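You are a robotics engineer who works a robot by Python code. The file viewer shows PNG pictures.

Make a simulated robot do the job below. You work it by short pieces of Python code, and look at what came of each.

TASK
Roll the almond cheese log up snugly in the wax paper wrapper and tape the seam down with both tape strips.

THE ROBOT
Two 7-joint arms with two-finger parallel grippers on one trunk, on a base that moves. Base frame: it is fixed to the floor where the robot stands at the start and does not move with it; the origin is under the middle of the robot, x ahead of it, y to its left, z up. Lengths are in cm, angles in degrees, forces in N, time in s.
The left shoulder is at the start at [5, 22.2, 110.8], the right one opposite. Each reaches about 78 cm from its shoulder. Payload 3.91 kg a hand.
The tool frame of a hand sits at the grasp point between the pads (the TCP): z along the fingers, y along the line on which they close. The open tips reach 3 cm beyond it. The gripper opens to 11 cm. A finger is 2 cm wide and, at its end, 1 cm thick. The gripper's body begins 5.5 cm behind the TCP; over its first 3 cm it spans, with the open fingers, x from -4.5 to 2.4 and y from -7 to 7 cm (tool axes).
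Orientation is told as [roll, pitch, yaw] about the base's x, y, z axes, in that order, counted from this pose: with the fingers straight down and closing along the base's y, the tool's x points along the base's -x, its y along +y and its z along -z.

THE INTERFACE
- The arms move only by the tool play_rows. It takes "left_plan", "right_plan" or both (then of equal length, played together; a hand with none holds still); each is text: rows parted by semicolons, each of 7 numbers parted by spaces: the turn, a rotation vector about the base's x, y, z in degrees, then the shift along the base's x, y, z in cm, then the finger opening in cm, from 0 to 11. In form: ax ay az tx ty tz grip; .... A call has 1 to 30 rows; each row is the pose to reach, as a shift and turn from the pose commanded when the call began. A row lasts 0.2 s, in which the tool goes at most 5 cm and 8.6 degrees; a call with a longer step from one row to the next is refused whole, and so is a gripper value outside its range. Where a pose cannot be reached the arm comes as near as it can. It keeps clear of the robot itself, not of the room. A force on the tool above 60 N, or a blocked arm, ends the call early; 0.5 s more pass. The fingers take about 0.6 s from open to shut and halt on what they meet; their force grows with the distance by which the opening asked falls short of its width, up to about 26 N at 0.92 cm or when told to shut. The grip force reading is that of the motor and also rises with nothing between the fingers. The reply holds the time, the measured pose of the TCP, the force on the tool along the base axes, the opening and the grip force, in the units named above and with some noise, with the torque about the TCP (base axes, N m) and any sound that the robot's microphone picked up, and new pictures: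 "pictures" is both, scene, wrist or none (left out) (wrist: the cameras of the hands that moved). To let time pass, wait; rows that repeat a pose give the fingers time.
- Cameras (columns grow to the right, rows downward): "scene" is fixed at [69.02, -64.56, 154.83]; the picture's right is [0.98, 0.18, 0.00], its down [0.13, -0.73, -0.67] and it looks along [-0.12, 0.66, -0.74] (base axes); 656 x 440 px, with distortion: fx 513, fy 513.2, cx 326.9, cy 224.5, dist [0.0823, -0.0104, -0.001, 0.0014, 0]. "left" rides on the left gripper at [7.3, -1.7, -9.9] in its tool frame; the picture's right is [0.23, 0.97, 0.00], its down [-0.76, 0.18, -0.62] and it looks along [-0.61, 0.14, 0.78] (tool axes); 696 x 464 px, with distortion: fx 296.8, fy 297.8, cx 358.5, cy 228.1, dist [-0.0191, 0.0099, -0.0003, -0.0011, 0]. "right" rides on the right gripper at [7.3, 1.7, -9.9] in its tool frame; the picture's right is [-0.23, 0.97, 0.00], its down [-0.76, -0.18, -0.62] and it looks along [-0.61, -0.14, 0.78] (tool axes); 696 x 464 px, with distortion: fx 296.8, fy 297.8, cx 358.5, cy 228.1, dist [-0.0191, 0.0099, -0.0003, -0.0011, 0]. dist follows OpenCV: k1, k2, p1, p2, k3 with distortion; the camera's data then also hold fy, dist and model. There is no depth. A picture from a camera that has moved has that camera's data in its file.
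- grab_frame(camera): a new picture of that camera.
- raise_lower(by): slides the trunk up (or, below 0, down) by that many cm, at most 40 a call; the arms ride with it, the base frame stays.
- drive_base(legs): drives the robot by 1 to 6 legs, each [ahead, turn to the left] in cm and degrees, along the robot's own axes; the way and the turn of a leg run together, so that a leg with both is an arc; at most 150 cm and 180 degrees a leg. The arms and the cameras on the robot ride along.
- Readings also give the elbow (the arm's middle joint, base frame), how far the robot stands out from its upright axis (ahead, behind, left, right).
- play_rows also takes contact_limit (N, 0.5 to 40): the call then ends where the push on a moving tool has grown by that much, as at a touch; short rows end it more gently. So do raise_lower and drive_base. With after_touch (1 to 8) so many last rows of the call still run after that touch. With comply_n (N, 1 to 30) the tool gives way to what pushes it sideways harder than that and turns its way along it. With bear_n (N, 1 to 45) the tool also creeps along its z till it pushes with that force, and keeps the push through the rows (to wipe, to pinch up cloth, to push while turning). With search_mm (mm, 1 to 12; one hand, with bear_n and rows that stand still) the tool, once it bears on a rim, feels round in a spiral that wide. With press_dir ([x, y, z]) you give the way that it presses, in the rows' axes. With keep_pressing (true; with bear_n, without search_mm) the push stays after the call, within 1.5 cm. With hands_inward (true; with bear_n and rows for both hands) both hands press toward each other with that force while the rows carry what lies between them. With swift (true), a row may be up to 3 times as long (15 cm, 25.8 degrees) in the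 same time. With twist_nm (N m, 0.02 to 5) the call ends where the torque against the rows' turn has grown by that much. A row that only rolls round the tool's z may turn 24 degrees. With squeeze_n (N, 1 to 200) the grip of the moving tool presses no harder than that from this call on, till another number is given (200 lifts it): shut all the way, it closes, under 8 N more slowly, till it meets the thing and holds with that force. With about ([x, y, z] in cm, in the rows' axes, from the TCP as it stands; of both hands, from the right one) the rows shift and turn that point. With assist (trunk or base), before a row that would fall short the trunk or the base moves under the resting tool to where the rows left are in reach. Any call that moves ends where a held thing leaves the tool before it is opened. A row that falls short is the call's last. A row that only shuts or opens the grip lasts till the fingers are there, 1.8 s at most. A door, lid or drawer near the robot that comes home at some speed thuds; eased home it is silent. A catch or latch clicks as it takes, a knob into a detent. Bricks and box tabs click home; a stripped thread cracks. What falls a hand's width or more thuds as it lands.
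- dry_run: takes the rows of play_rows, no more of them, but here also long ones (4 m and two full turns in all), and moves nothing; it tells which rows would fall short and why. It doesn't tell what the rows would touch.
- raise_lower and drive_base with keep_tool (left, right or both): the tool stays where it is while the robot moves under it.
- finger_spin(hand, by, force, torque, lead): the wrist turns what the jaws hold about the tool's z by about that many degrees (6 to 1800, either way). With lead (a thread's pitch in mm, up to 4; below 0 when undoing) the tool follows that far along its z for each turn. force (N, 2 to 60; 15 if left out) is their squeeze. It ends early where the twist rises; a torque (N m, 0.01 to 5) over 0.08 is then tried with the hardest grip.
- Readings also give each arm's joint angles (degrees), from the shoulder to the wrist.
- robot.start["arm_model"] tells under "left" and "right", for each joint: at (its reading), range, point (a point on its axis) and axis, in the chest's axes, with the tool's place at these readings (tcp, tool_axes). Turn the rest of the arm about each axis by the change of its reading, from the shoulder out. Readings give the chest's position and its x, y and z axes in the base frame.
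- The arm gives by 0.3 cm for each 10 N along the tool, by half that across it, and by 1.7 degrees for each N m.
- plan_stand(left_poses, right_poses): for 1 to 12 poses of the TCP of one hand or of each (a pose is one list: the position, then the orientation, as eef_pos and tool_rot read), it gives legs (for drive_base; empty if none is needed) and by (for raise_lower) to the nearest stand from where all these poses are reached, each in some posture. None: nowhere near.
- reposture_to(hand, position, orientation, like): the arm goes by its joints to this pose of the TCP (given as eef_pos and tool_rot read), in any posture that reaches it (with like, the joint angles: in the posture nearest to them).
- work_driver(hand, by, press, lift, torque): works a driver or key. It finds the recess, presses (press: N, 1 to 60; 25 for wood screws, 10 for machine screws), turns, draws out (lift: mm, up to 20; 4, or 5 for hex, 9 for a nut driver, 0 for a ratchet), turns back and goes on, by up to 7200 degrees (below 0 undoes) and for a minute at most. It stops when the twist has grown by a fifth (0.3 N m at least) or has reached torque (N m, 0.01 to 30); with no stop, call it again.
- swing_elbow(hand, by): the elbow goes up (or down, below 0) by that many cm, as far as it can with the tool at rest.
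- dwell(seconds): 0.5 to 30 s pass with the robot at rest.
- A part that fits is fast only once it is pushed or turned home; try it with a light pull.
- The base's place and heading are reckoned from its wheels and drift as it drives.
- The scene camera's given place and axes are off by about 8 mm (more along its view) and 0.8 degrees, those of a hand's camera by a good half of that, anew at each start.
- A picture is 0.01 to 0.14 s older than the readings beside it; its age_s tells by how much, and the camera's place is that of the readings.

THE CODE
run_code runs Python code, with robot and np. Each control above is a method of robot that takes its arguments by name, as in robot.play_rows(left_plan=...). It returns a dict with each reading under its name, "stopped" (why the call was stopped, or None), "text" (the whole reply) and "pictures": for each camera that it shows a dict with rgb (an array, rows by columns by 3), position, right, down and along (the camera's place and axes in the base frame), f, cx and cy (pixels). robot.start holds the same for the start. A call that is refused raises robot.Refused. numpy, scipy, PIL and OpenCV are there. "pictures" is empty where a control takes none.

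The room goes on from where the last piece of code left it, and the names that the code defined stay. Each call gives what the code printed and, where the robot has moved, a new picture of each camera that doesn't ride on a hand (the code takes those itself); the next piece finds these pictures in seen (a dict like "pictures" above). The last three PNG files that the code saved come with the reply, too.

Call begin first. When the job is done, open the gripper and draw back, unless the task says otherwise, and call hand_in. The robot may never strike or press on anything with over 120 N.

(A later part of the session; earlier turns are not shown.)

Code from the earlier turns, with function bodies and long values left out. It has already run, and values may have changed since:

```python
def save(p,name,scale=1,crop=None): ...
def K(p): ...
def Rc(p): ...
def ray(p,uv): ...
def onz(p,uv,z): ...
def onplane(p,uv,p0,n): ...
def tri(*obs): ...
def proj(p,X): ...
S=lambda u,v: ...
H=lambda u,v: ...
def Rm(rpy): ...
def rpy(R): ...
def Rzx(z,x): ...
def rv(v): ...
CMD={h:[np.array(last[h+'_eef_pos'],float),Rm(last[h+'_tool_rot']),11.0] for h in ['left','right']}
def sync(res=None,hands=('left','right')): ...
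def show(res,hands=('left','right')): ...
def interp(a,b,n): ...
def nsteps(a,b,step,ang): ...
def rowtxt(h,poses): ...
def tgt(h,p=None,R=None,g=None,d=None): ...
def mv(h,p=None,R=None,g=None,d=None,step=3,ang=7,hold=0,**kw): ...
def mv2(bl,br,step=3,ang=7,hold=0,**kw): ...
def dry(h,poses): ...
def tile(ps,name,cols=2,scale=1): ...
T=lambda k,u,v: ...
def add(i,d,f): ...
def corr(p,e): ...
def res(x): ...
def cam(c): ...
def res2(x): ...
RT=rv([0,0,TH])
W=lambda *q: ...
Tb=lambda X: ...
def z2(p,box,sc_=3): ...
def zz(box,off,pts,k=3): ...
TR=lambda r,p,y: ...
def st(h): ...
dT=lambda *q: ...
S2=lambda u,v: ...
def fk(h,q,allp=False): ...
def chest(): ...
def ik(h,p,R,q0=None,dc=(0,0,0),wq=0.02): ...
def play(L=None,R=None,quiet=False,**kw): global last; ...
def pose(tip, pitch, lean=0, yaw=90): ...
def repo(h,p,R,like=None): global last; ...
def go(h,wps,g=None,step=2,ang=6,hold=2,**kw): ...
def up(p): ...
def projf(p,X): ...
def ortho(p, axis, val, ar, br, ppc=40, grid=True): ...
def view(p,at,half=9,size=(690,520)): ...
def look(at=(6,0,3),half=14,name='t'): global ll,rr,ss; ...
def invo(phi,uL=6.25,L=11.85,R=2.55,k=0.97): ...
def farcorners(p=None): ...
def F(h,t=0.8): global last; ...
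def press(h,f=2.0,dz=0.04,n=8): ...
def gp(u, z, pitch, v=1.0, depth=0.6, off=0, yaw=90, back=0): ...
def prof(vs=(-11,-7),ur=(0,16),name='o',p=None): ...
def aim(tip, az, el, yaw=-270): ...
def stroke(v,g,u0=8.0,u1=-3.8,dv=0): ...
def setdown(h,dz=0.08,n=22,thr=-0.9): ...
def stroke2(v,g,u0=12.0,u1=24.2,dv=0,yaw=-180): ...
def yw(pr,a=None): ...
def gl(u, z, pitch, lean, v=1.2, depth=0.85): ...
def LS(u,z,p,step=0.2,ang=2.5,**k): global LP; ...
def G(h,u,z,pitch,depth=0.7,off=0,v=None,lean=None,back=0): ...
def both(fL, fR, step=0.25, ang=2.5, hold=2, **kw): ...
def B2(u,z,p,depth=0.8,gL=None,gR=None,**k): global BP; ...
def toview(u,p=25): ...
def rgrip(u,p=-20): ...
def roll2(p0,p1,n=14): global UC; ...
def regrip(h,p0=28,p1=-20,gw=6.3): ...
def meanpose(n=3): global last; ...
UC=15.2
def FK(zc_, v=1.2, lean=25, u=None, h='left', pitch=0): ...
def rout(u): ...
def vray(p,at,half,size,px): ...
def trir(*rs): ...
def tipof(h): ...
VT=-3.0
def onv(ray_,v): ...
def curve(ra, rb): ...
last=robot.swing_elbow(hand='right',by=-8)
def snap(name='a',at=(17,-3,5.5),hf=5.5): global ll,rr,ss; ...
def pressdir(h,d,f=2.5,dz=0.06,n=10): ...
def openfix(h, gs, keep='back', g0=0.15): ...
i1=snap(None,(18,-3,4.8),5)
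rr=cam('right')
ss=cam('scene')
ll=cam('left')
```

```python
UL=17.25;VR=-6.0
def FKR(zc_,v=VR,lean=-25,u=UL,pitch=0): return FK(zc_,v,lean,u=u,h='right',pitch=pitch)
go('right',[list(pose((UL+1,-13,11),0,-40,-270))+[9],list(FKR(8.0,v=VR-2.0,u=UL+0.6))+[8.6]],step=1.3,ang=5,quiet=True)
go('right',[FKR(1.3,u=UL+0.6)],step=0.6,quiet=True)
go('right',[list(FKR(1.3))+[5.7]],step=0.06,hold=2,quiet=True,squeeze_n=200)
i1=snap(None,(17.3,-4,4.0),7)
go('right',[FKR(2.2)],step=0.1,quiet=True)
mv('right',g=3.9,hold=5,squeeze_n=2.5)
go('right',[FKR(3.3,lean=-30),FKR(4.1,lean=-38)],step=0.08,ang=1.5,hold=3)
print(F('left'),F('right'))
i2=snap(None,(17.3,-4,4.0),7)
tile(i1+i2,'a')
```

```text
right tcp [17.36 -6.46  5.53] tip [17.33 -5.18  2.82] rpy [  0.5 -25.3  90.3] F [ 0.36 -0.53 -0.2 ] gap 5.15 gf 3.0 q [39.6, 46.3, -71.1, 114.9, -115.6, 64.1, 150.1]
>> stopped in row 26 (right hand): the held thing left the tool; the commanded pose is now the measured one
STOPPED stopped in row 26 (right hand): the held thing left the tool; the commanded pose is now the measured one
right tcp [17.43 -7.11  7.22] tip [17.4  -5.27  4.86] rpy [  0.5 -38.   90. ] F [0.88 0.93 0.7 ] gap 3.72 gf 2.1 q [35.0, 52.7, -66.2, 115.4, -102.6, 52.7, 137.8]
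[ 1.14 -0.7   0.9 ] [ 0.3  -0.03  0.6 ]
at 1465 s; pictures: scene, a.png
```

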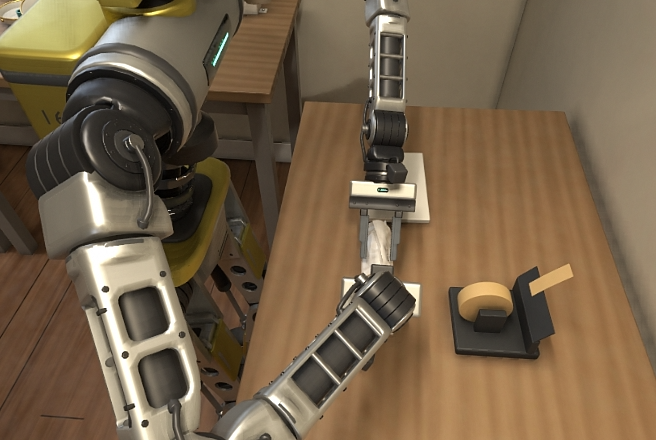

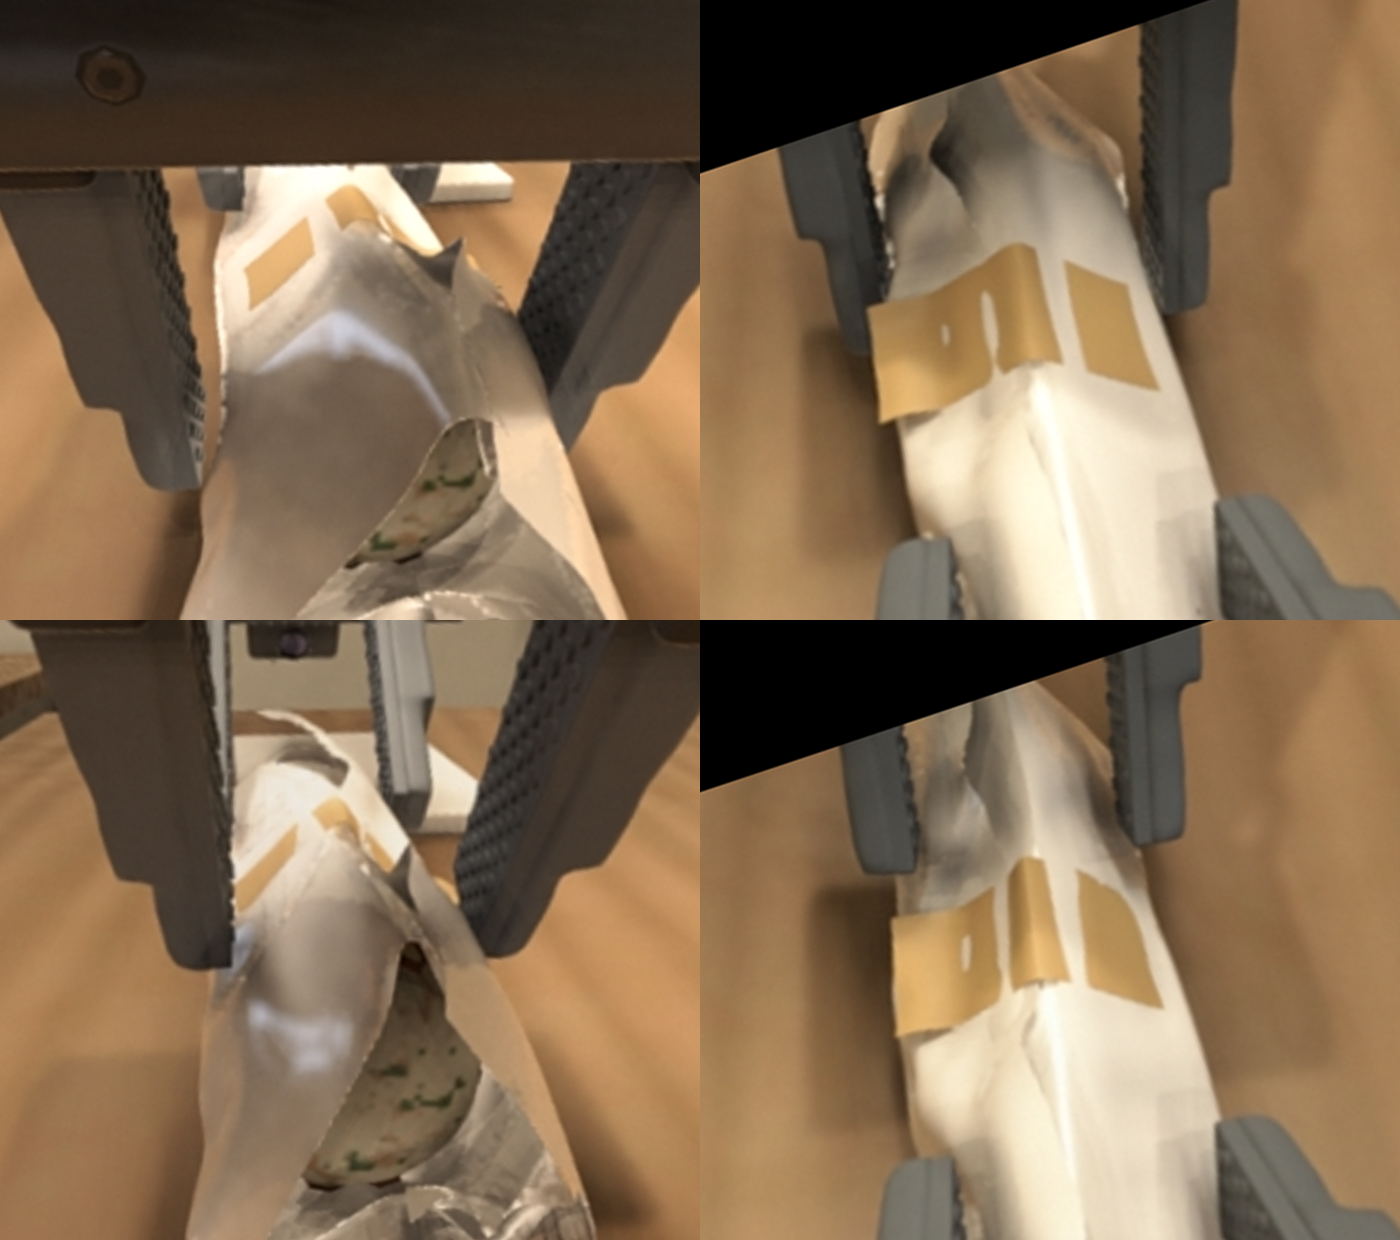

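```python
def rview(name='a',extra=None):
    global rr,ll,ss
    go('right',[list(pose((UL+1.0,-13,11),0,-40,-270))+[10],pose((UL+1.7,-17.5,6.0),0,-62,-270)],step=1.3,ang=5,quiet=True,squeeze_n=200)
    rr=cam('right');ss=cam('scene');ll=cam('left')
    tile([view(rr,(UL,-7,3.2),5.0,(700,620)),view(ss,(UL,-1,3),12,(700,620)),ortho(rr,'v',-6.7,(UL-5.5,UL+5.5),(-1.5,8),63),view(ll,(UL,-1,5),8,(700,620))],name)
mv('right',g=5.0,hold=2,squeeze_n=200,quiet=True)
go('right',[FKR(7.5,v=VR-1.5,lean=-38)],step=0.5,quiet=True)
rview();print(F('left'))
```

```text
[ 1.35 -0.62  0.3 ]
at 1473 s; pictures: scene, a.png
```

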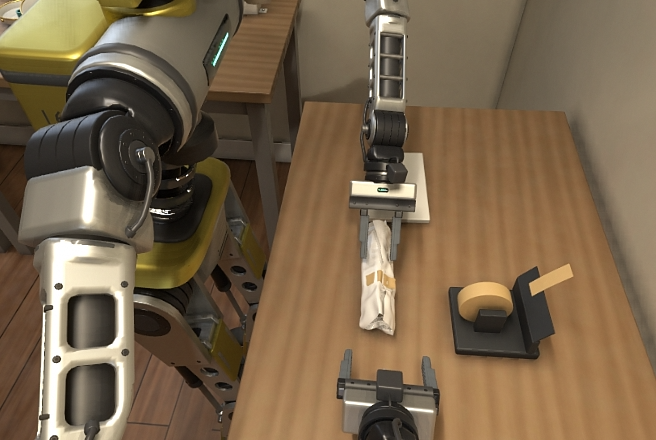

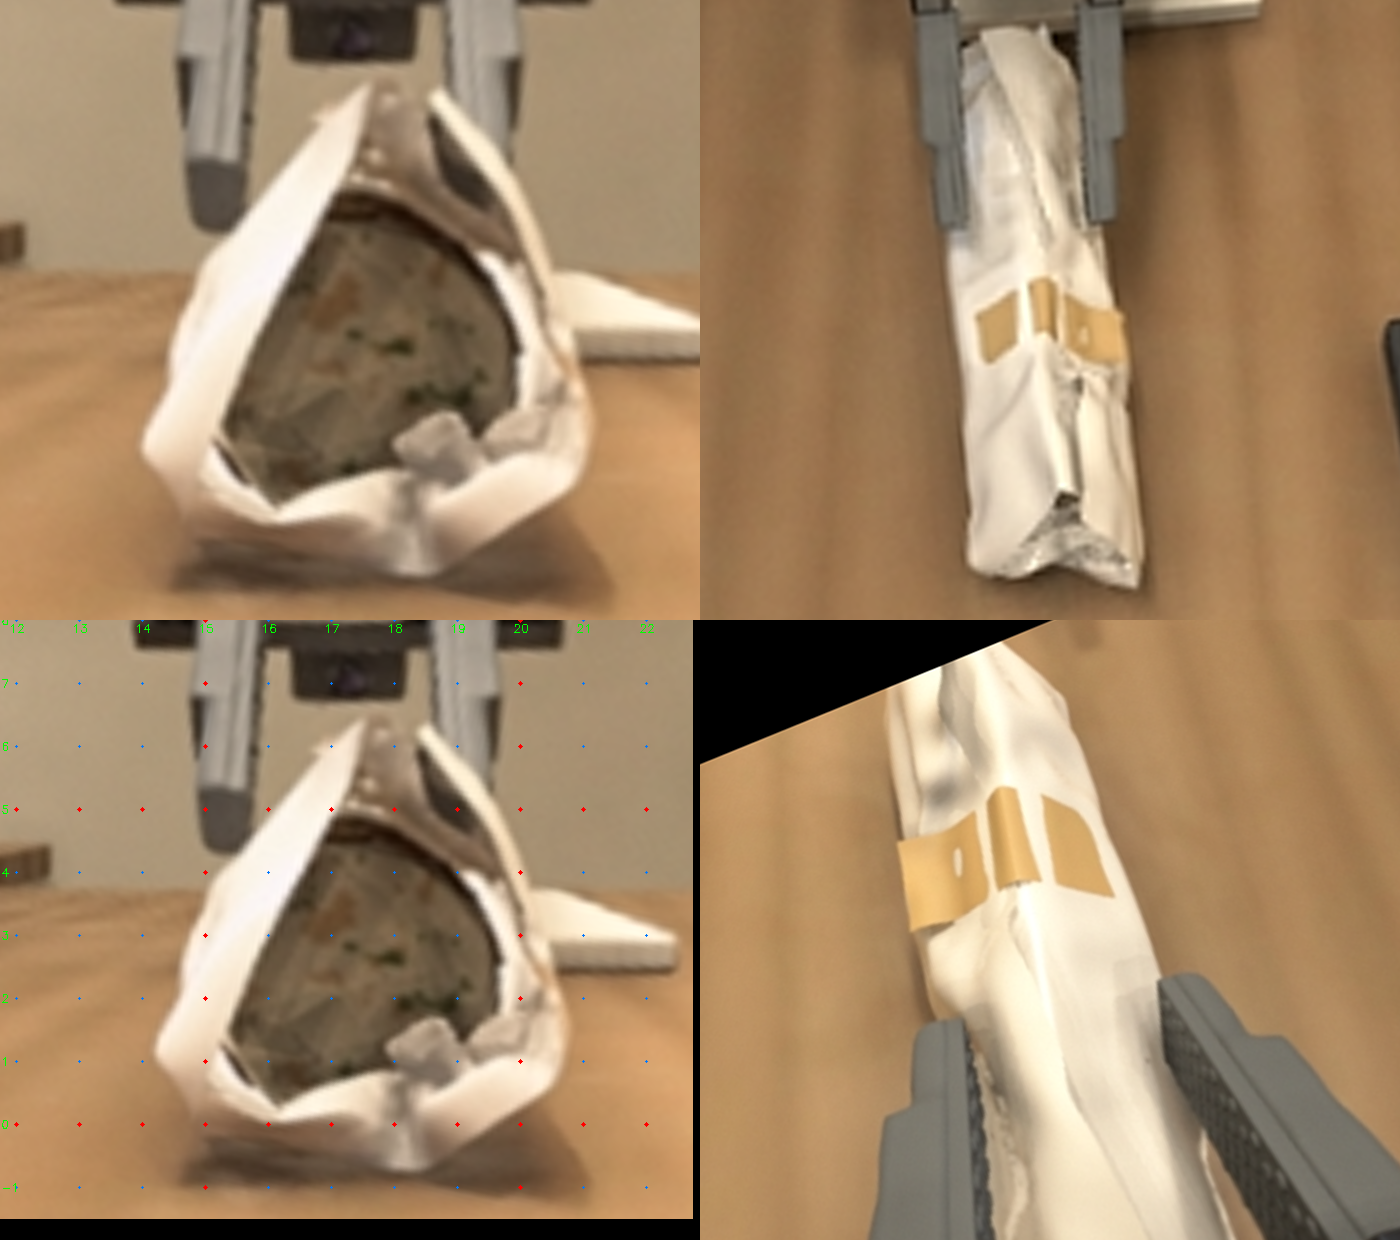

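```python
press('left',2.5,0.06,8)
mv('right',g=0,hold=5,squeeze_n=200,quiet=True)
def TP(z,v,u=None,pitch=0,lean=-4): return pose((UL if u is None else u,v,z),pitch,lean,-270)
go('right',[pose((UL+1,-13,11),0,-35,-270),TP(8.5,-3.1,lean=-8),TP(6.4,-3.1,u=UL+0.1)],step=1.0,ang=5,quiet=True)
go('right',[TP(5.5,-3.1,u=UL+0.1)],step=0.1)
press('right',3.0,0.07,10)
i1=snap(None,(17.3,-3,4.5),6.5)
go('right',[TP(6.6,-3.1)],step=0.2,quiet=True)
i2=snap(None,(17.3,-3,4.5),6.5)
tile(i1+i2,'a')
```

```text
press left 3 [0.58 0.85 4.  ]
left tcp [16.98  3.69  6.88] tip [16.99  1.52  4.81] rpy [-0.3 46.3 90. ] F [0.58 0.85 4.  ] gap 3.96 gf 1.9 q [78.4, 36.0, -123.5, 111.4, -105.4, 11.8, -13.9]
right tcp [17.17 -3.26  8.5 ] tip [17.18 -3.04  5.51] rpy [-0.2 -4.1 90. ] F [-0.25 -0.58  2.3 ] gap 0.02 gf 18.9 q [51.9, 30.0, -78.9, 114.8, -122.8, 91.0, 169.9]
press right 7 [0.86 0.63 3.5 ]
right tcp [17.18 -3.3   8.  ] tip [17.2  -3.08  5.01] rpy [-0.3 -4.2 89.9] F [0.86 0.63 3.5 ] gap 0.02 gf 18.8 q [51.5, 30.1, -79.2, 114.5, -123.4, 90.3, 169.7]
at 1499 s; pictures: scene, a.png
```

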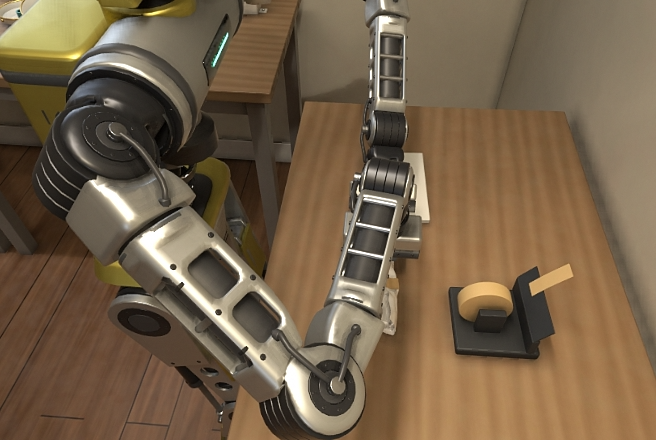

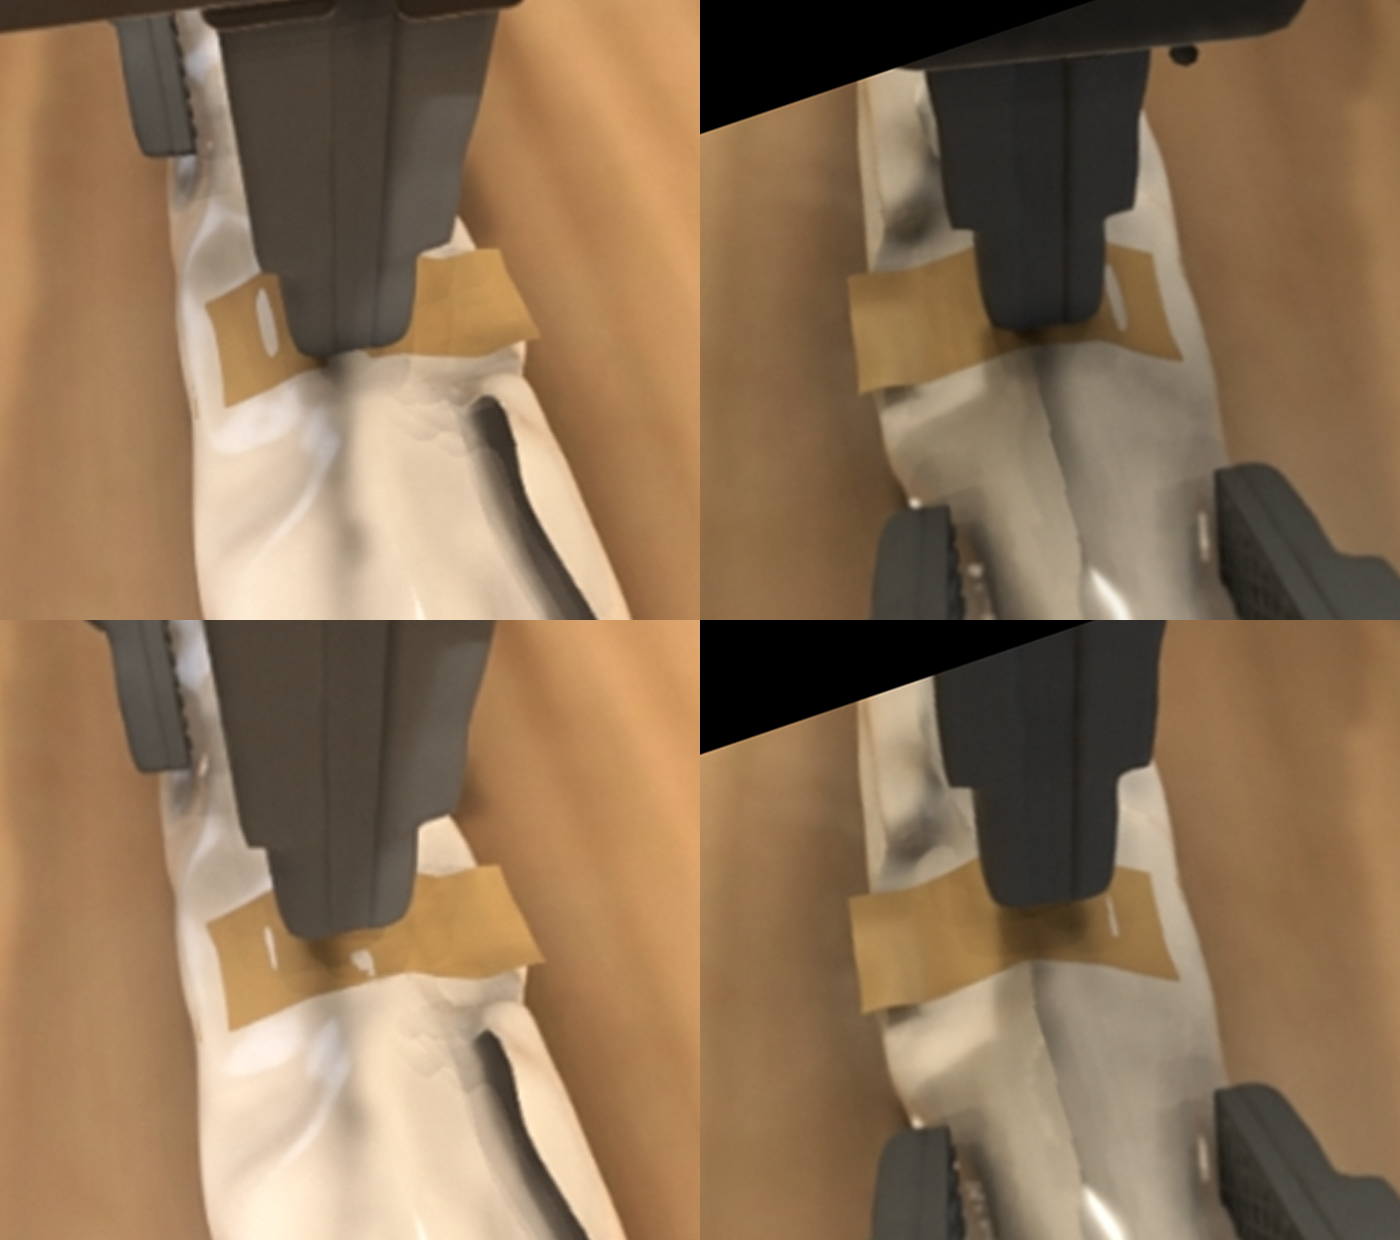

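```python
def rubfork(v,gs=(1.5,2.5,3.4,4.2,4.75),f=3.5,lean=-6,u=None):
    cl=np.sin(np.radians(abs(lean)))
    for g in gs:
        zz=lambda r:2.5+np.sqrt(max(r*r-g*g/4,0))+cl
        mv('right',TP(max(zz(2.95),tipof('right')[2]+0.1),v,u,lean=lean)[0],TP(5,v,u,lean=lean)[1],step=0.2,quiet=True)
        mv('right',g=g,hold=2,squeeze_n=200,quiet=True)
        go('right',[TP(zz(2.58),v,u,lean=lean)],step=0.12,hold=1,quiet=True)
        for i in range(7):
            ff=F('right',0.6)
            if ff[2]>=f*(1 if g<4 else 0.7):break
            mv('right',d=[0,0,-0.07 if g<4 else -0.12],hold=1,quiet=True)
        print(g,i,np.round(ff,1),np.round(tipof('right'),2),last['right_grip_force'])
rubfork(-3.1)
i1=snap(None,(17.3,-3,4.5),6.5)
mv('right',g=5.5,hold=2,squeeze_n=200,quiet=True)
go('right',[TP(1.9,-3.1,lean=-6)],step=0.12,quiet=True)
mv('right',g=0,hold=6,squeeze_n=7)
i2=snap(None,(17.3,-3,4.5),6.5)
tile(i1+i2,'a');print(F('left'))
```

```text
1.5 2 [ 0.3 -0.4  4.4] [17.25 -3.1   4.93] 0.0
2.5 3 [0.  0.4 4.3] [17.25 -3.1   4.65] 0.4
3.4 2 [ 1.6 -0.9  4.2] [17.25 -3.1   4.41] 0.2
4.2 0 [-0.4 -1.3  3.8] [17.25 -3.1   4.1 ] 0.3
4.75 0 [ 0.2 -0.3  5.7] [17.25 -3.1   3.61] 0.6
right tcp [17.05 -3.38  4.78] tip [17.07 -3.06  1.8 ] rpy [-0.4 -6.1 90.2] F [-0.13 -0.29  0.2 ] gap 5.21 gf 5.7 q [48.3, 31.1, -81.0, 111.5, -126.8, 84.2, 167.0]
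[-1.12 -0.2   3.5 ]
at 1534 s; pictures: scene, a.png
```

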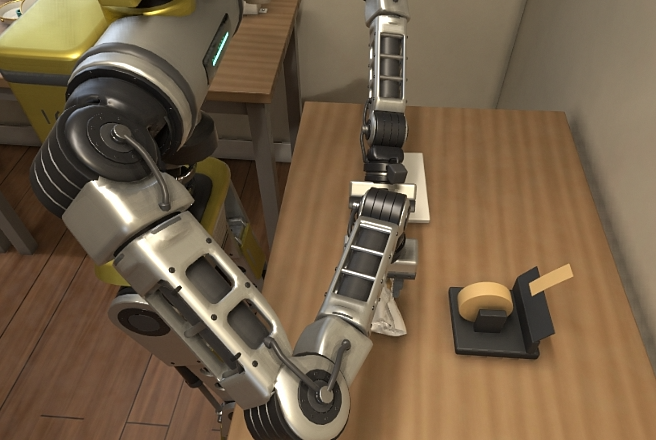

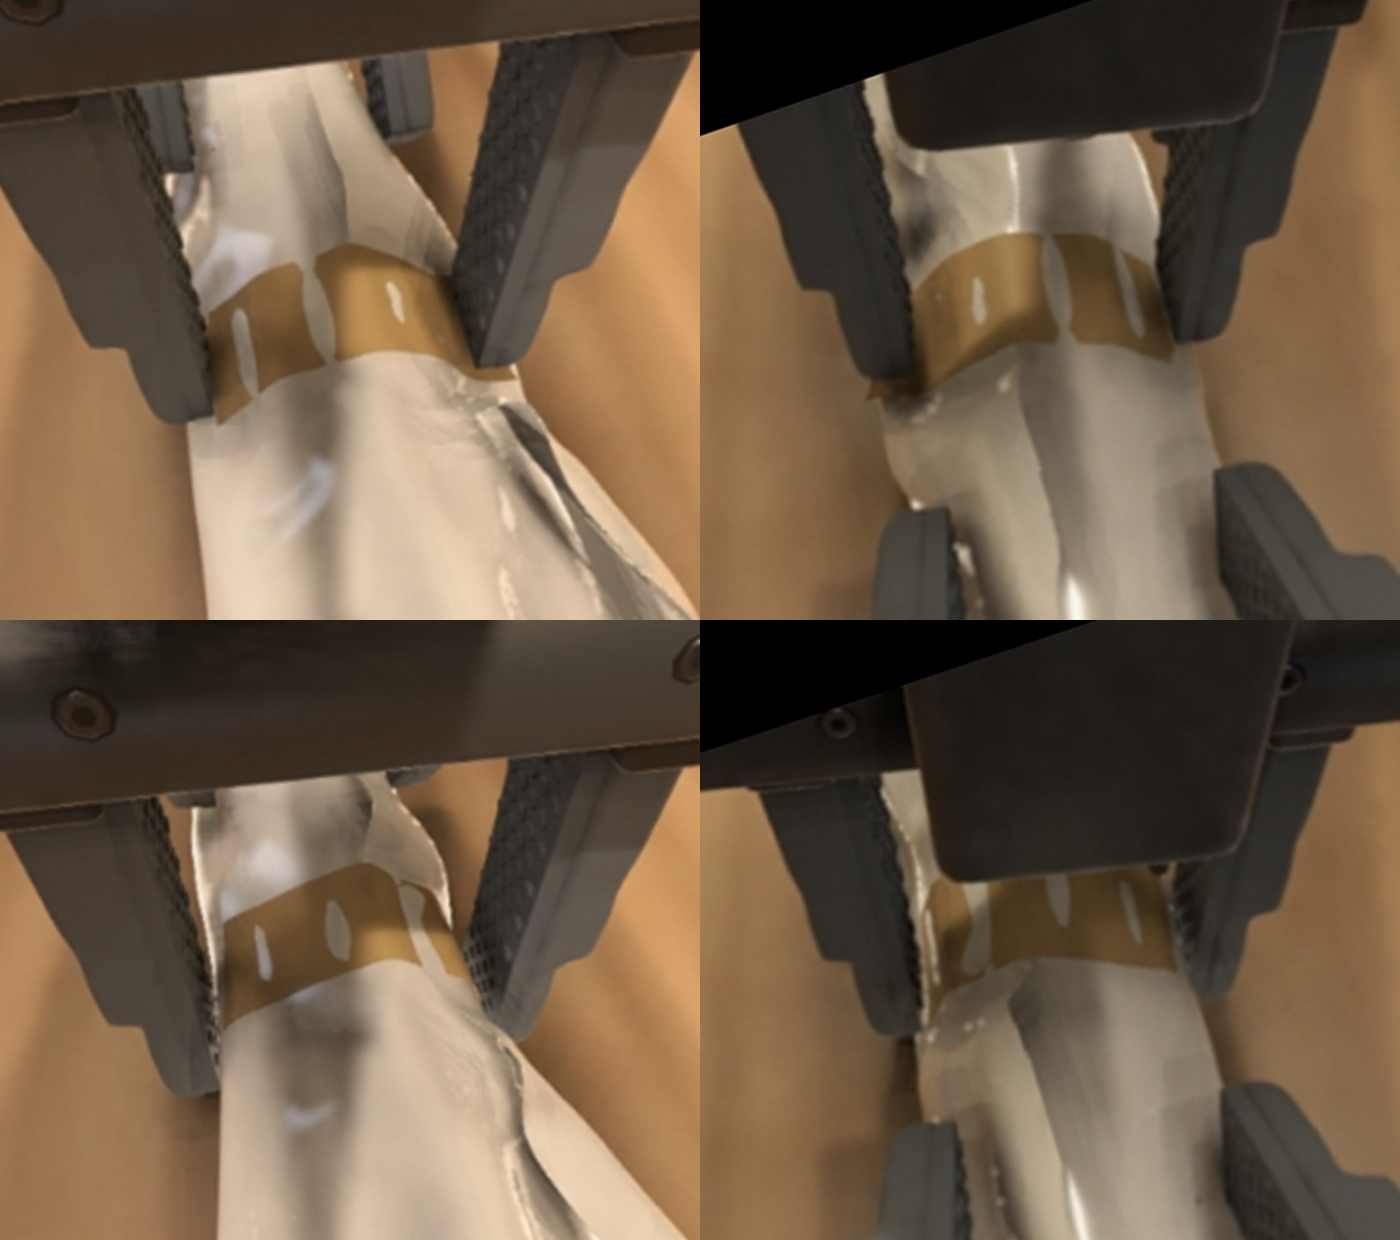

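```python
mv('left',g=5.0,hold=2,squeeze_n=200,quiet=True)
t=tipof('left')
w=[list(pose((t[0],t[1]+2.2,t[2]+3.5),0,46,90))+[5],list(pose((UL,14,13),0,40,90))+[8]]
w2=[list(pose((UL,18,14),0,35,y))+[10] for y in (135,180,225,270)]+[list(pose((UL-1.7,19,7.5),0,60,270))+[10]]
def FKL(zc_,v,lean,u=None):
    s_=np.sin(np.radians(abs(lean)));c_=np.cos(np.radians(lean))
    return pose((UL-0.15 if u is None else u,v-0.9*c_,zc_+s_+0.1),0,lean,270)
dry('left',w+w2+[list(FKL(8,9,35))+[8],list(FKL(1.5,7.3,28))+[8],list(FKL(4.0,7.3,52))+[4]])
go('left',w,step=1.0,ang=4)
ss=cam('scene');ll=cam('left');rr=cam('right')
tile([view(ss,(UL,5,3),10,(700,620)),view(ll,(UL,5,4),9,(700,620))],'a')
```

```text
left hand would fall short: row 6, 7, 8, 9 (row 6: joint 7 at its end (1 is at the shoulder); short by 0.1 cm and 55.0 degrees; another posture of the arm reaches the last pose; with assist the robot looks for a place from which the rows are in reach)
left tcp [17.03 15.9  15.29] tip [17.03 13.96 13.  ] rpy [-0.  40.2 90. ] F [1.01 0.11 0.1 ] gap 7.99 gf 0.0 q [93.4, 64.1, -121.4, 125.5, -75.5, 32.7, -46.3]
at 1539 s; pictures: scene, a.png
```

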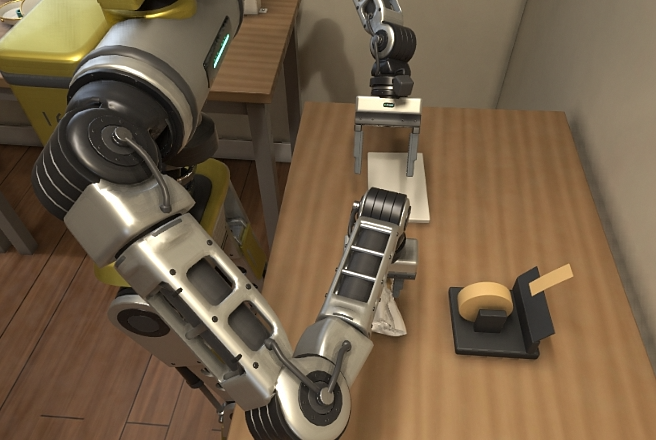

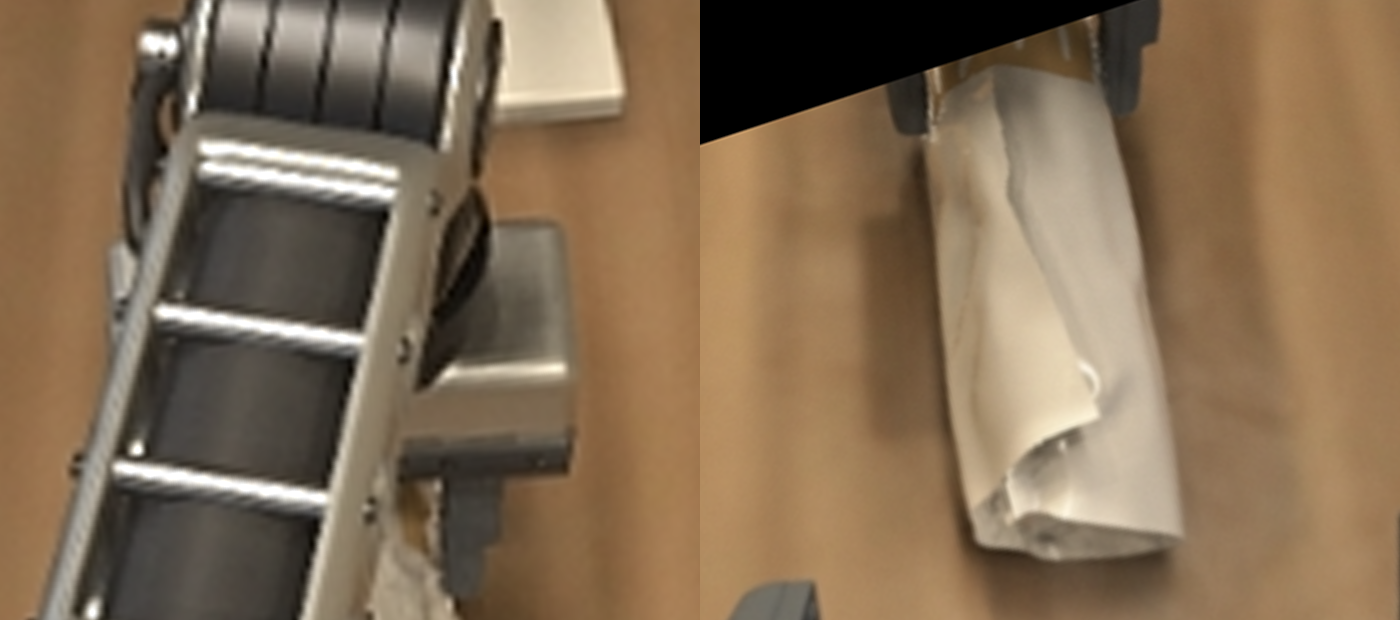

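```python
w2=[list(pose((UL,18,14),0,35,y))+[10] for y in (45,0,-45,-90)]+[list(pose((UL-1.7,19.5,7.0),0,60,-90))+[10]]
dry('left',w2+[list(FKL(8,9,35))+[8],list(FKL(1.5,7.3,28))+[8],list(FKL(4.0,7.3,52))+[4]])
go('left',w2,step=1.5,ang=7)
ll=cam('left');print(Tb(ll['position']))
tile([view(ll,(UL,8,3.2),5,(700,620)),ortho(ll,'v',8.2,(UL-5.5,UL+5.5),(-1.5,8),63)],'a')
```

```text
left hand would fall short: row 3, 4, 5, 6 (row 3: joint 7 at its end (1 is at the shoulder); short by 0.0 cm and 7.0 degrees; another posture of the arm reaches the last pose; with assist the robot looks for a place from which the rows are in reach)
>> left hand out of reach, approached as far as the arm can: row 21 (row 21: joint 7 at its end (1 is at the shoulder); short by 0.1 cm and 5.0 degrees)
left tcp [17.06 19.9  16.5 ] tip [17.12 18.21 14.02] rpy [-27.  -22.  -34.3] F [ 0.1  -0.01  0.4 ] gap 9.99 gf 0.1 q [29.3, 66.9, -43.8, 127.5, -91.7, 65.8, -172.5]
[ 9.75 28.77 22.37]
at 1545 s; pictures: scene, a.png
```

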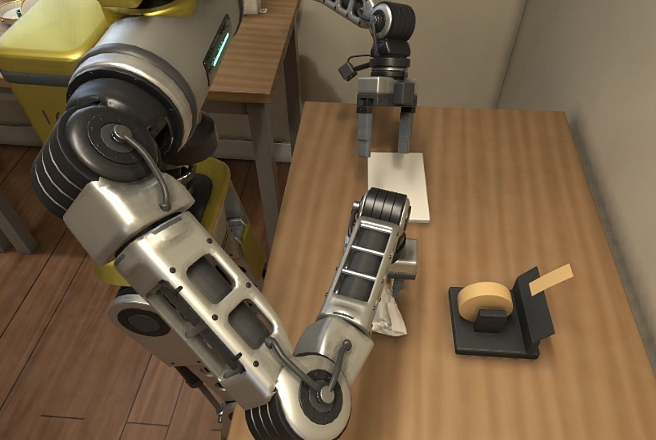

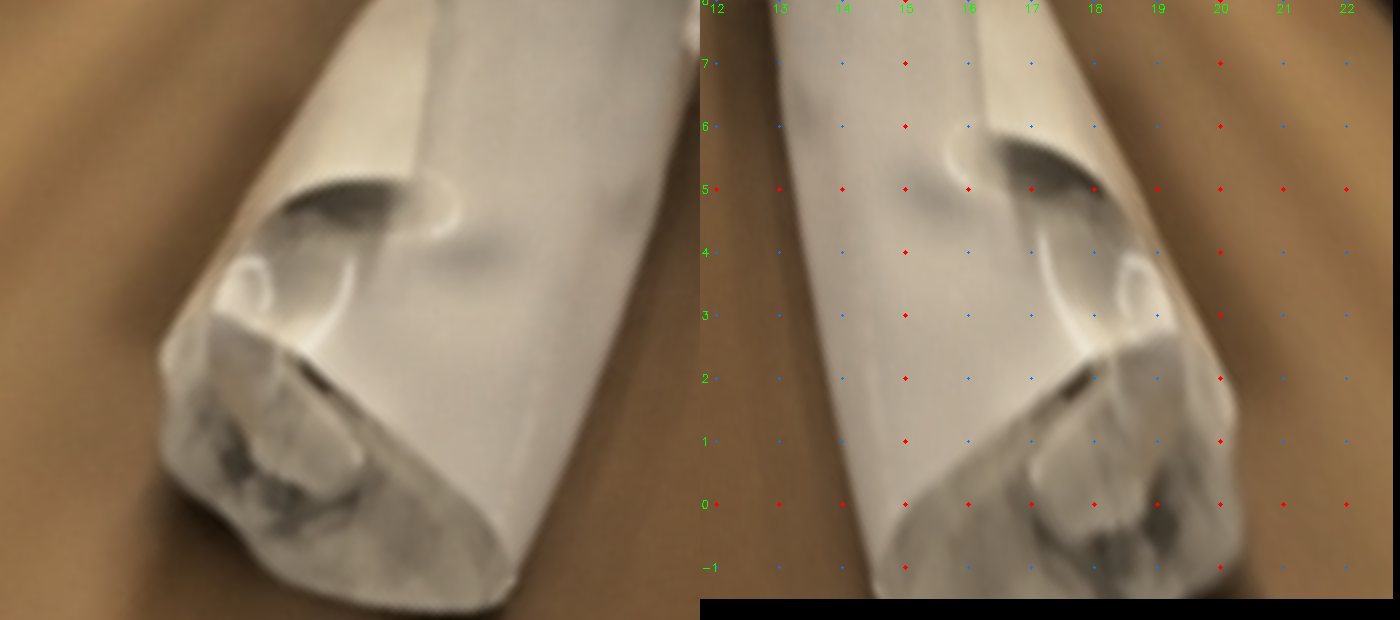

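```python
w2=[list(pose((UL,19,14),0,45,y))+[10] for y in (0,45,90,135,180,225,270)]+[list(pose((UL-1.7,19.5,7.0),0,60,270))+[10]]
r=robot.dry_run(left_plan=rowtxt('left',w2+[list(FKL(8,9,35))+[8],list(FKL(1.5,7.3,28))+[8],list(FKL(4.0,7.3,52))+[4]]));print(r['text'])
for p,R in [pose((UL-1.7,19.5,7.0),0,60,270),FKL(1.5,7.3,28),FKL(4.0,7.3,52)]:
    print(ik('left',p,R,[20,50,-30,105,-80,70,110]))
```

```text
left hand would fall short: row 5, 6, 7, 8, 9 (row 5: joint 7 at its end (1 is at the shoulder); short by 0.1 cm and 146.0 degrees; another posture of the arm reaches the last pose; with assist the robot looks for a place from which the rows are in reach)
(array([ -5.81,  55.34, -19.13, 106.69, -69.49,  62.86,  93.12]), np.float64(0.0027251053593493786), array([-10.46,  49.16,  24.65]))
(array([  19.38,   31.55,  -48.53,  113.11, -127.78,   77.47,  143.59]), np.float64(0.004348664564501802), array([-0.69, 39.3 , 17.99]))
(array([  10.96,   39.85,  -39.81,  110.71, -100.61,   58.16,  121.63]), np.float64(0.0023142255706454376), array([-4.59, 43.11, 19.27]))
at 1545 s; pictures: scene
```

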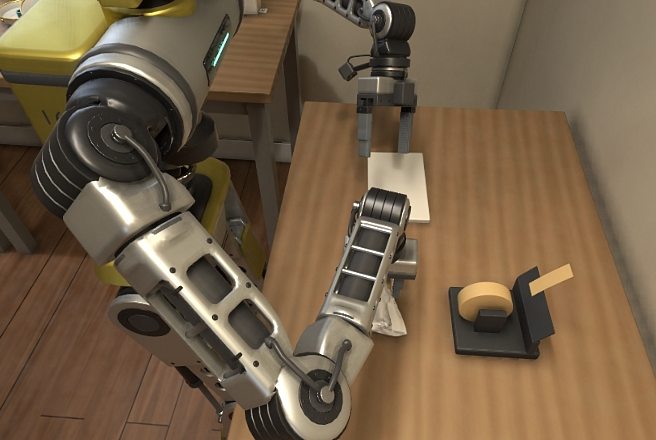

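```python
go('left',w2[:2],step=1.5,ang=7,quiet=True)
go('left',w2[2:5],step=1.5,ang=7)
go('left',w2[5:7],step=1.5,ang=7)
dry('left',w2[7:]+[list(FKL(8,9,35))+[8],list(FKL(1.5,7.3,28))+[8],list(FKL(4.0,7.3,52))+[4]])
go('left',w2[7:],step=1.2,ang=5)
ll=cam('left');print(Tb(ll['position']))
tile([view(ll,(UL,8,3.2),5,(700,620)),ortho(ll,'v',8.2,(UL-5.5,UL+5.5),(-1.5,8),63)],'a')
```

```text
left tcp [17.14 21.06 16.14] tip [17.15 18.94 14.03] rpy [  45.2    0.  -179.7] F [-0.71 -0.14 -0.5 ] gap 9.99 gf 0.0 q [29.9, 73.7, -50.2, 121.9, -73.5, 53.5, 29.1]
left tcp [17.18 21.05 16.16] tip [17.18 18.93 14.04] rpy [ -0.3 -44.9 -89.6] F [0.19 1.09 0.5 ] gap 9.99 gf 0.1 q [33.9, 74.3, -54.6, 121.9, -72.8, 52.6, 119.1]
every row is in reach
left tcp [15.44 22.14  8.36] tip [15.45 19.55  6.85] rpy [ -0.5 -59.8 -89.1] F [ 0.41  0.07 -0.1 ] gap 9.99 gf 0.0 q [16.8, 70.2, -53.6, 107.2, -49.9, 46.4, 82.3]
[13.89 34.71  6.55]
at 1558 s; pictures: scene, a.png
```

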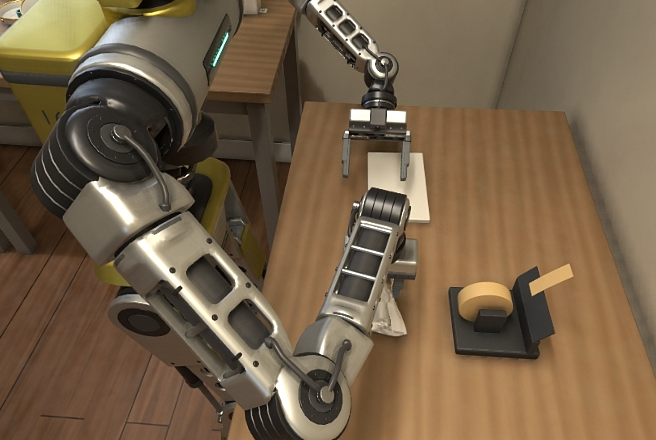

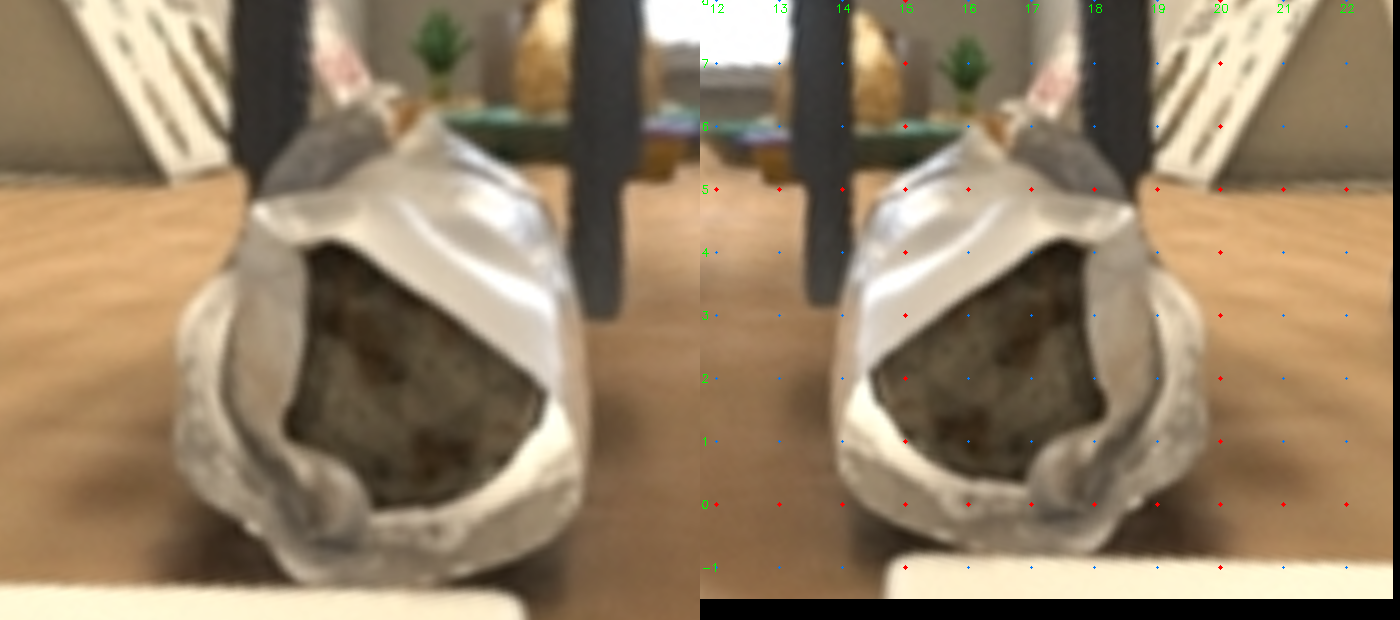

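```python
VL=7.0
go('left',[list(FKL(9,12,40))+[8],list(FKL(7.5,VL+2,28))+[7.6]],step=1.0,ang=4,quiet=True)
go('left',[FKL(1.3,VL,28)],step=0.5,quiet=True)
go('left',[list(FKL(1.3,VL,28))+[5.7]],step=0.06,hold=3,quiet=True,squeeze_n=200)
go('left',[FKL(2.2,VL,28)],step=0.1,quiet=True)
mv('left',g=3.9,hold=5,squeeze_n=2.5)
print(F('left'),F('right'))
go('left',[FKL(3.3,VL,36),FKL(4.05,VL,46)],step=0.08,ang=1.5,hold=3)
print(F('left'),F('right'))
rr=cam('right');ll=cam('left')
tile([view(ll,(UL,6,4),6.5,(700,620)),view(rr,(UL,4,4),6.5,(700,620))],'a')
```

```text
left tcp [17.05  7.57  5.47] tip [17.05  6.17  2.82] rpy [ -0.1 -27.9 -89.7] F [-0.68  0.26 -0.7 ] gap 5.11 gf 3.2 q [41.9, 40.7, -75.7, 114.2, -119.4, 61.2, 157.4]
[-0.59  0.15  0.2 ] [-0.41 -0.07 -0.4 ]
>> stopped in row 25 (left hand): the held thing left the tool; the commanded pose is now the measured one
STOPPED stopped in row 25 (left hand): the held thing left the tool; the commanded pose is now the measured one
left tcp [17.07  8.45  6.73] tip [17.08  6.35  4.59] rpy [ -0.2 -44.6 -89.5] F [-0.05 -0.6   0.2 ] gap 3.94 gf 0.1 q [35.6, 48.8, -70.5, 113.8, -102.9, 44.9, 139.0]
[-0.1   0.01  0.7 ] [ 0.35 -0.63 -0.1 ]
at 1578 s; pictures: scene, a.png
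```

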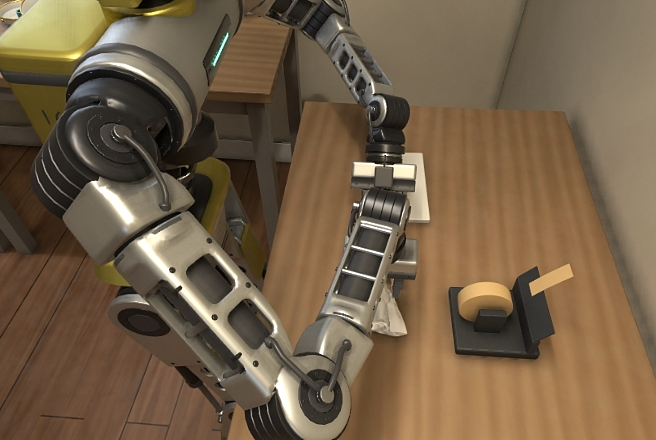

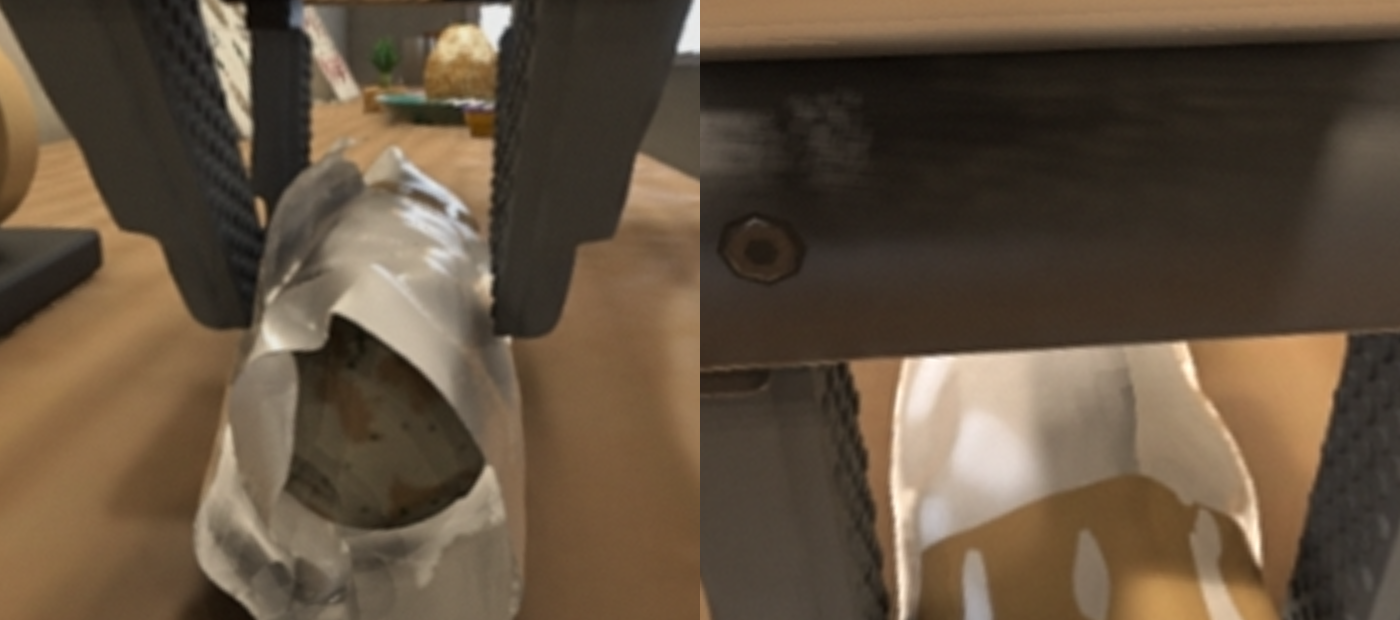

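```python
for g in (3.4,2.9,2.4,2.0):
    zz=2.5+np.sqrt(2.55**2-g*g/4)
    go('left',[FKL(zz,VL,50 if g>3 else 52)],step=0.12,ang=2,hold=1,quiet=True)
    mv('left',g=g,hold=2,squeeze_n=30,quiet=True)
press('left',2.5,0.06,10)
ll=cam('left');i0=view(ll,(UL,6,4),6.5,(700,620))
mv('right',g=6.0,hold=3,squeeze_n=200,quiet=True)
go('right',[TP(3.0,-3.1,lean=-8)],g=6.8,step=0.2,quiet=True)
go('right',[TP(9,-4.5,lean=-14)],step=0.7,quiet=True)
rview(None) if False else None
go('right',[list(pose((UL+1.0,-13,11),0,-40,-270))+[10],pose((UL+1.7,-17.5,6.0),0,-62,-270)],step=1.3,ang=5,quiet=True,squeeze_n=200)
rr=cam('right');ss=cam('scene');ll=cam('left')
tile([view(ll,(UL,6,4),6.5,(700,620)),view(ss,(UL,0,3),13,(700,620)),ortho(rr,'v',-6.7,(UL-5.5,UL+5.5),(-1.5,8),63),i0],'a');print(F('left'))
```

```text
!! off by left 0.4
press left 9 [0.55 0.56 3.5 ]
left tcp [17.01  8.82  7.42] tip [17.02  6.46  5.57] rpy [  0.3 -52.  -90.1] F [0.55 0.56 3.5 ] gap 2.05 gf 0.5 q [31.9, 50.7, -67.8, 111.9, -91.0, 39.6, 125.7]
[0.52 0.16 3.2 ]
at 1613 s; pictures: scene, a.png
```

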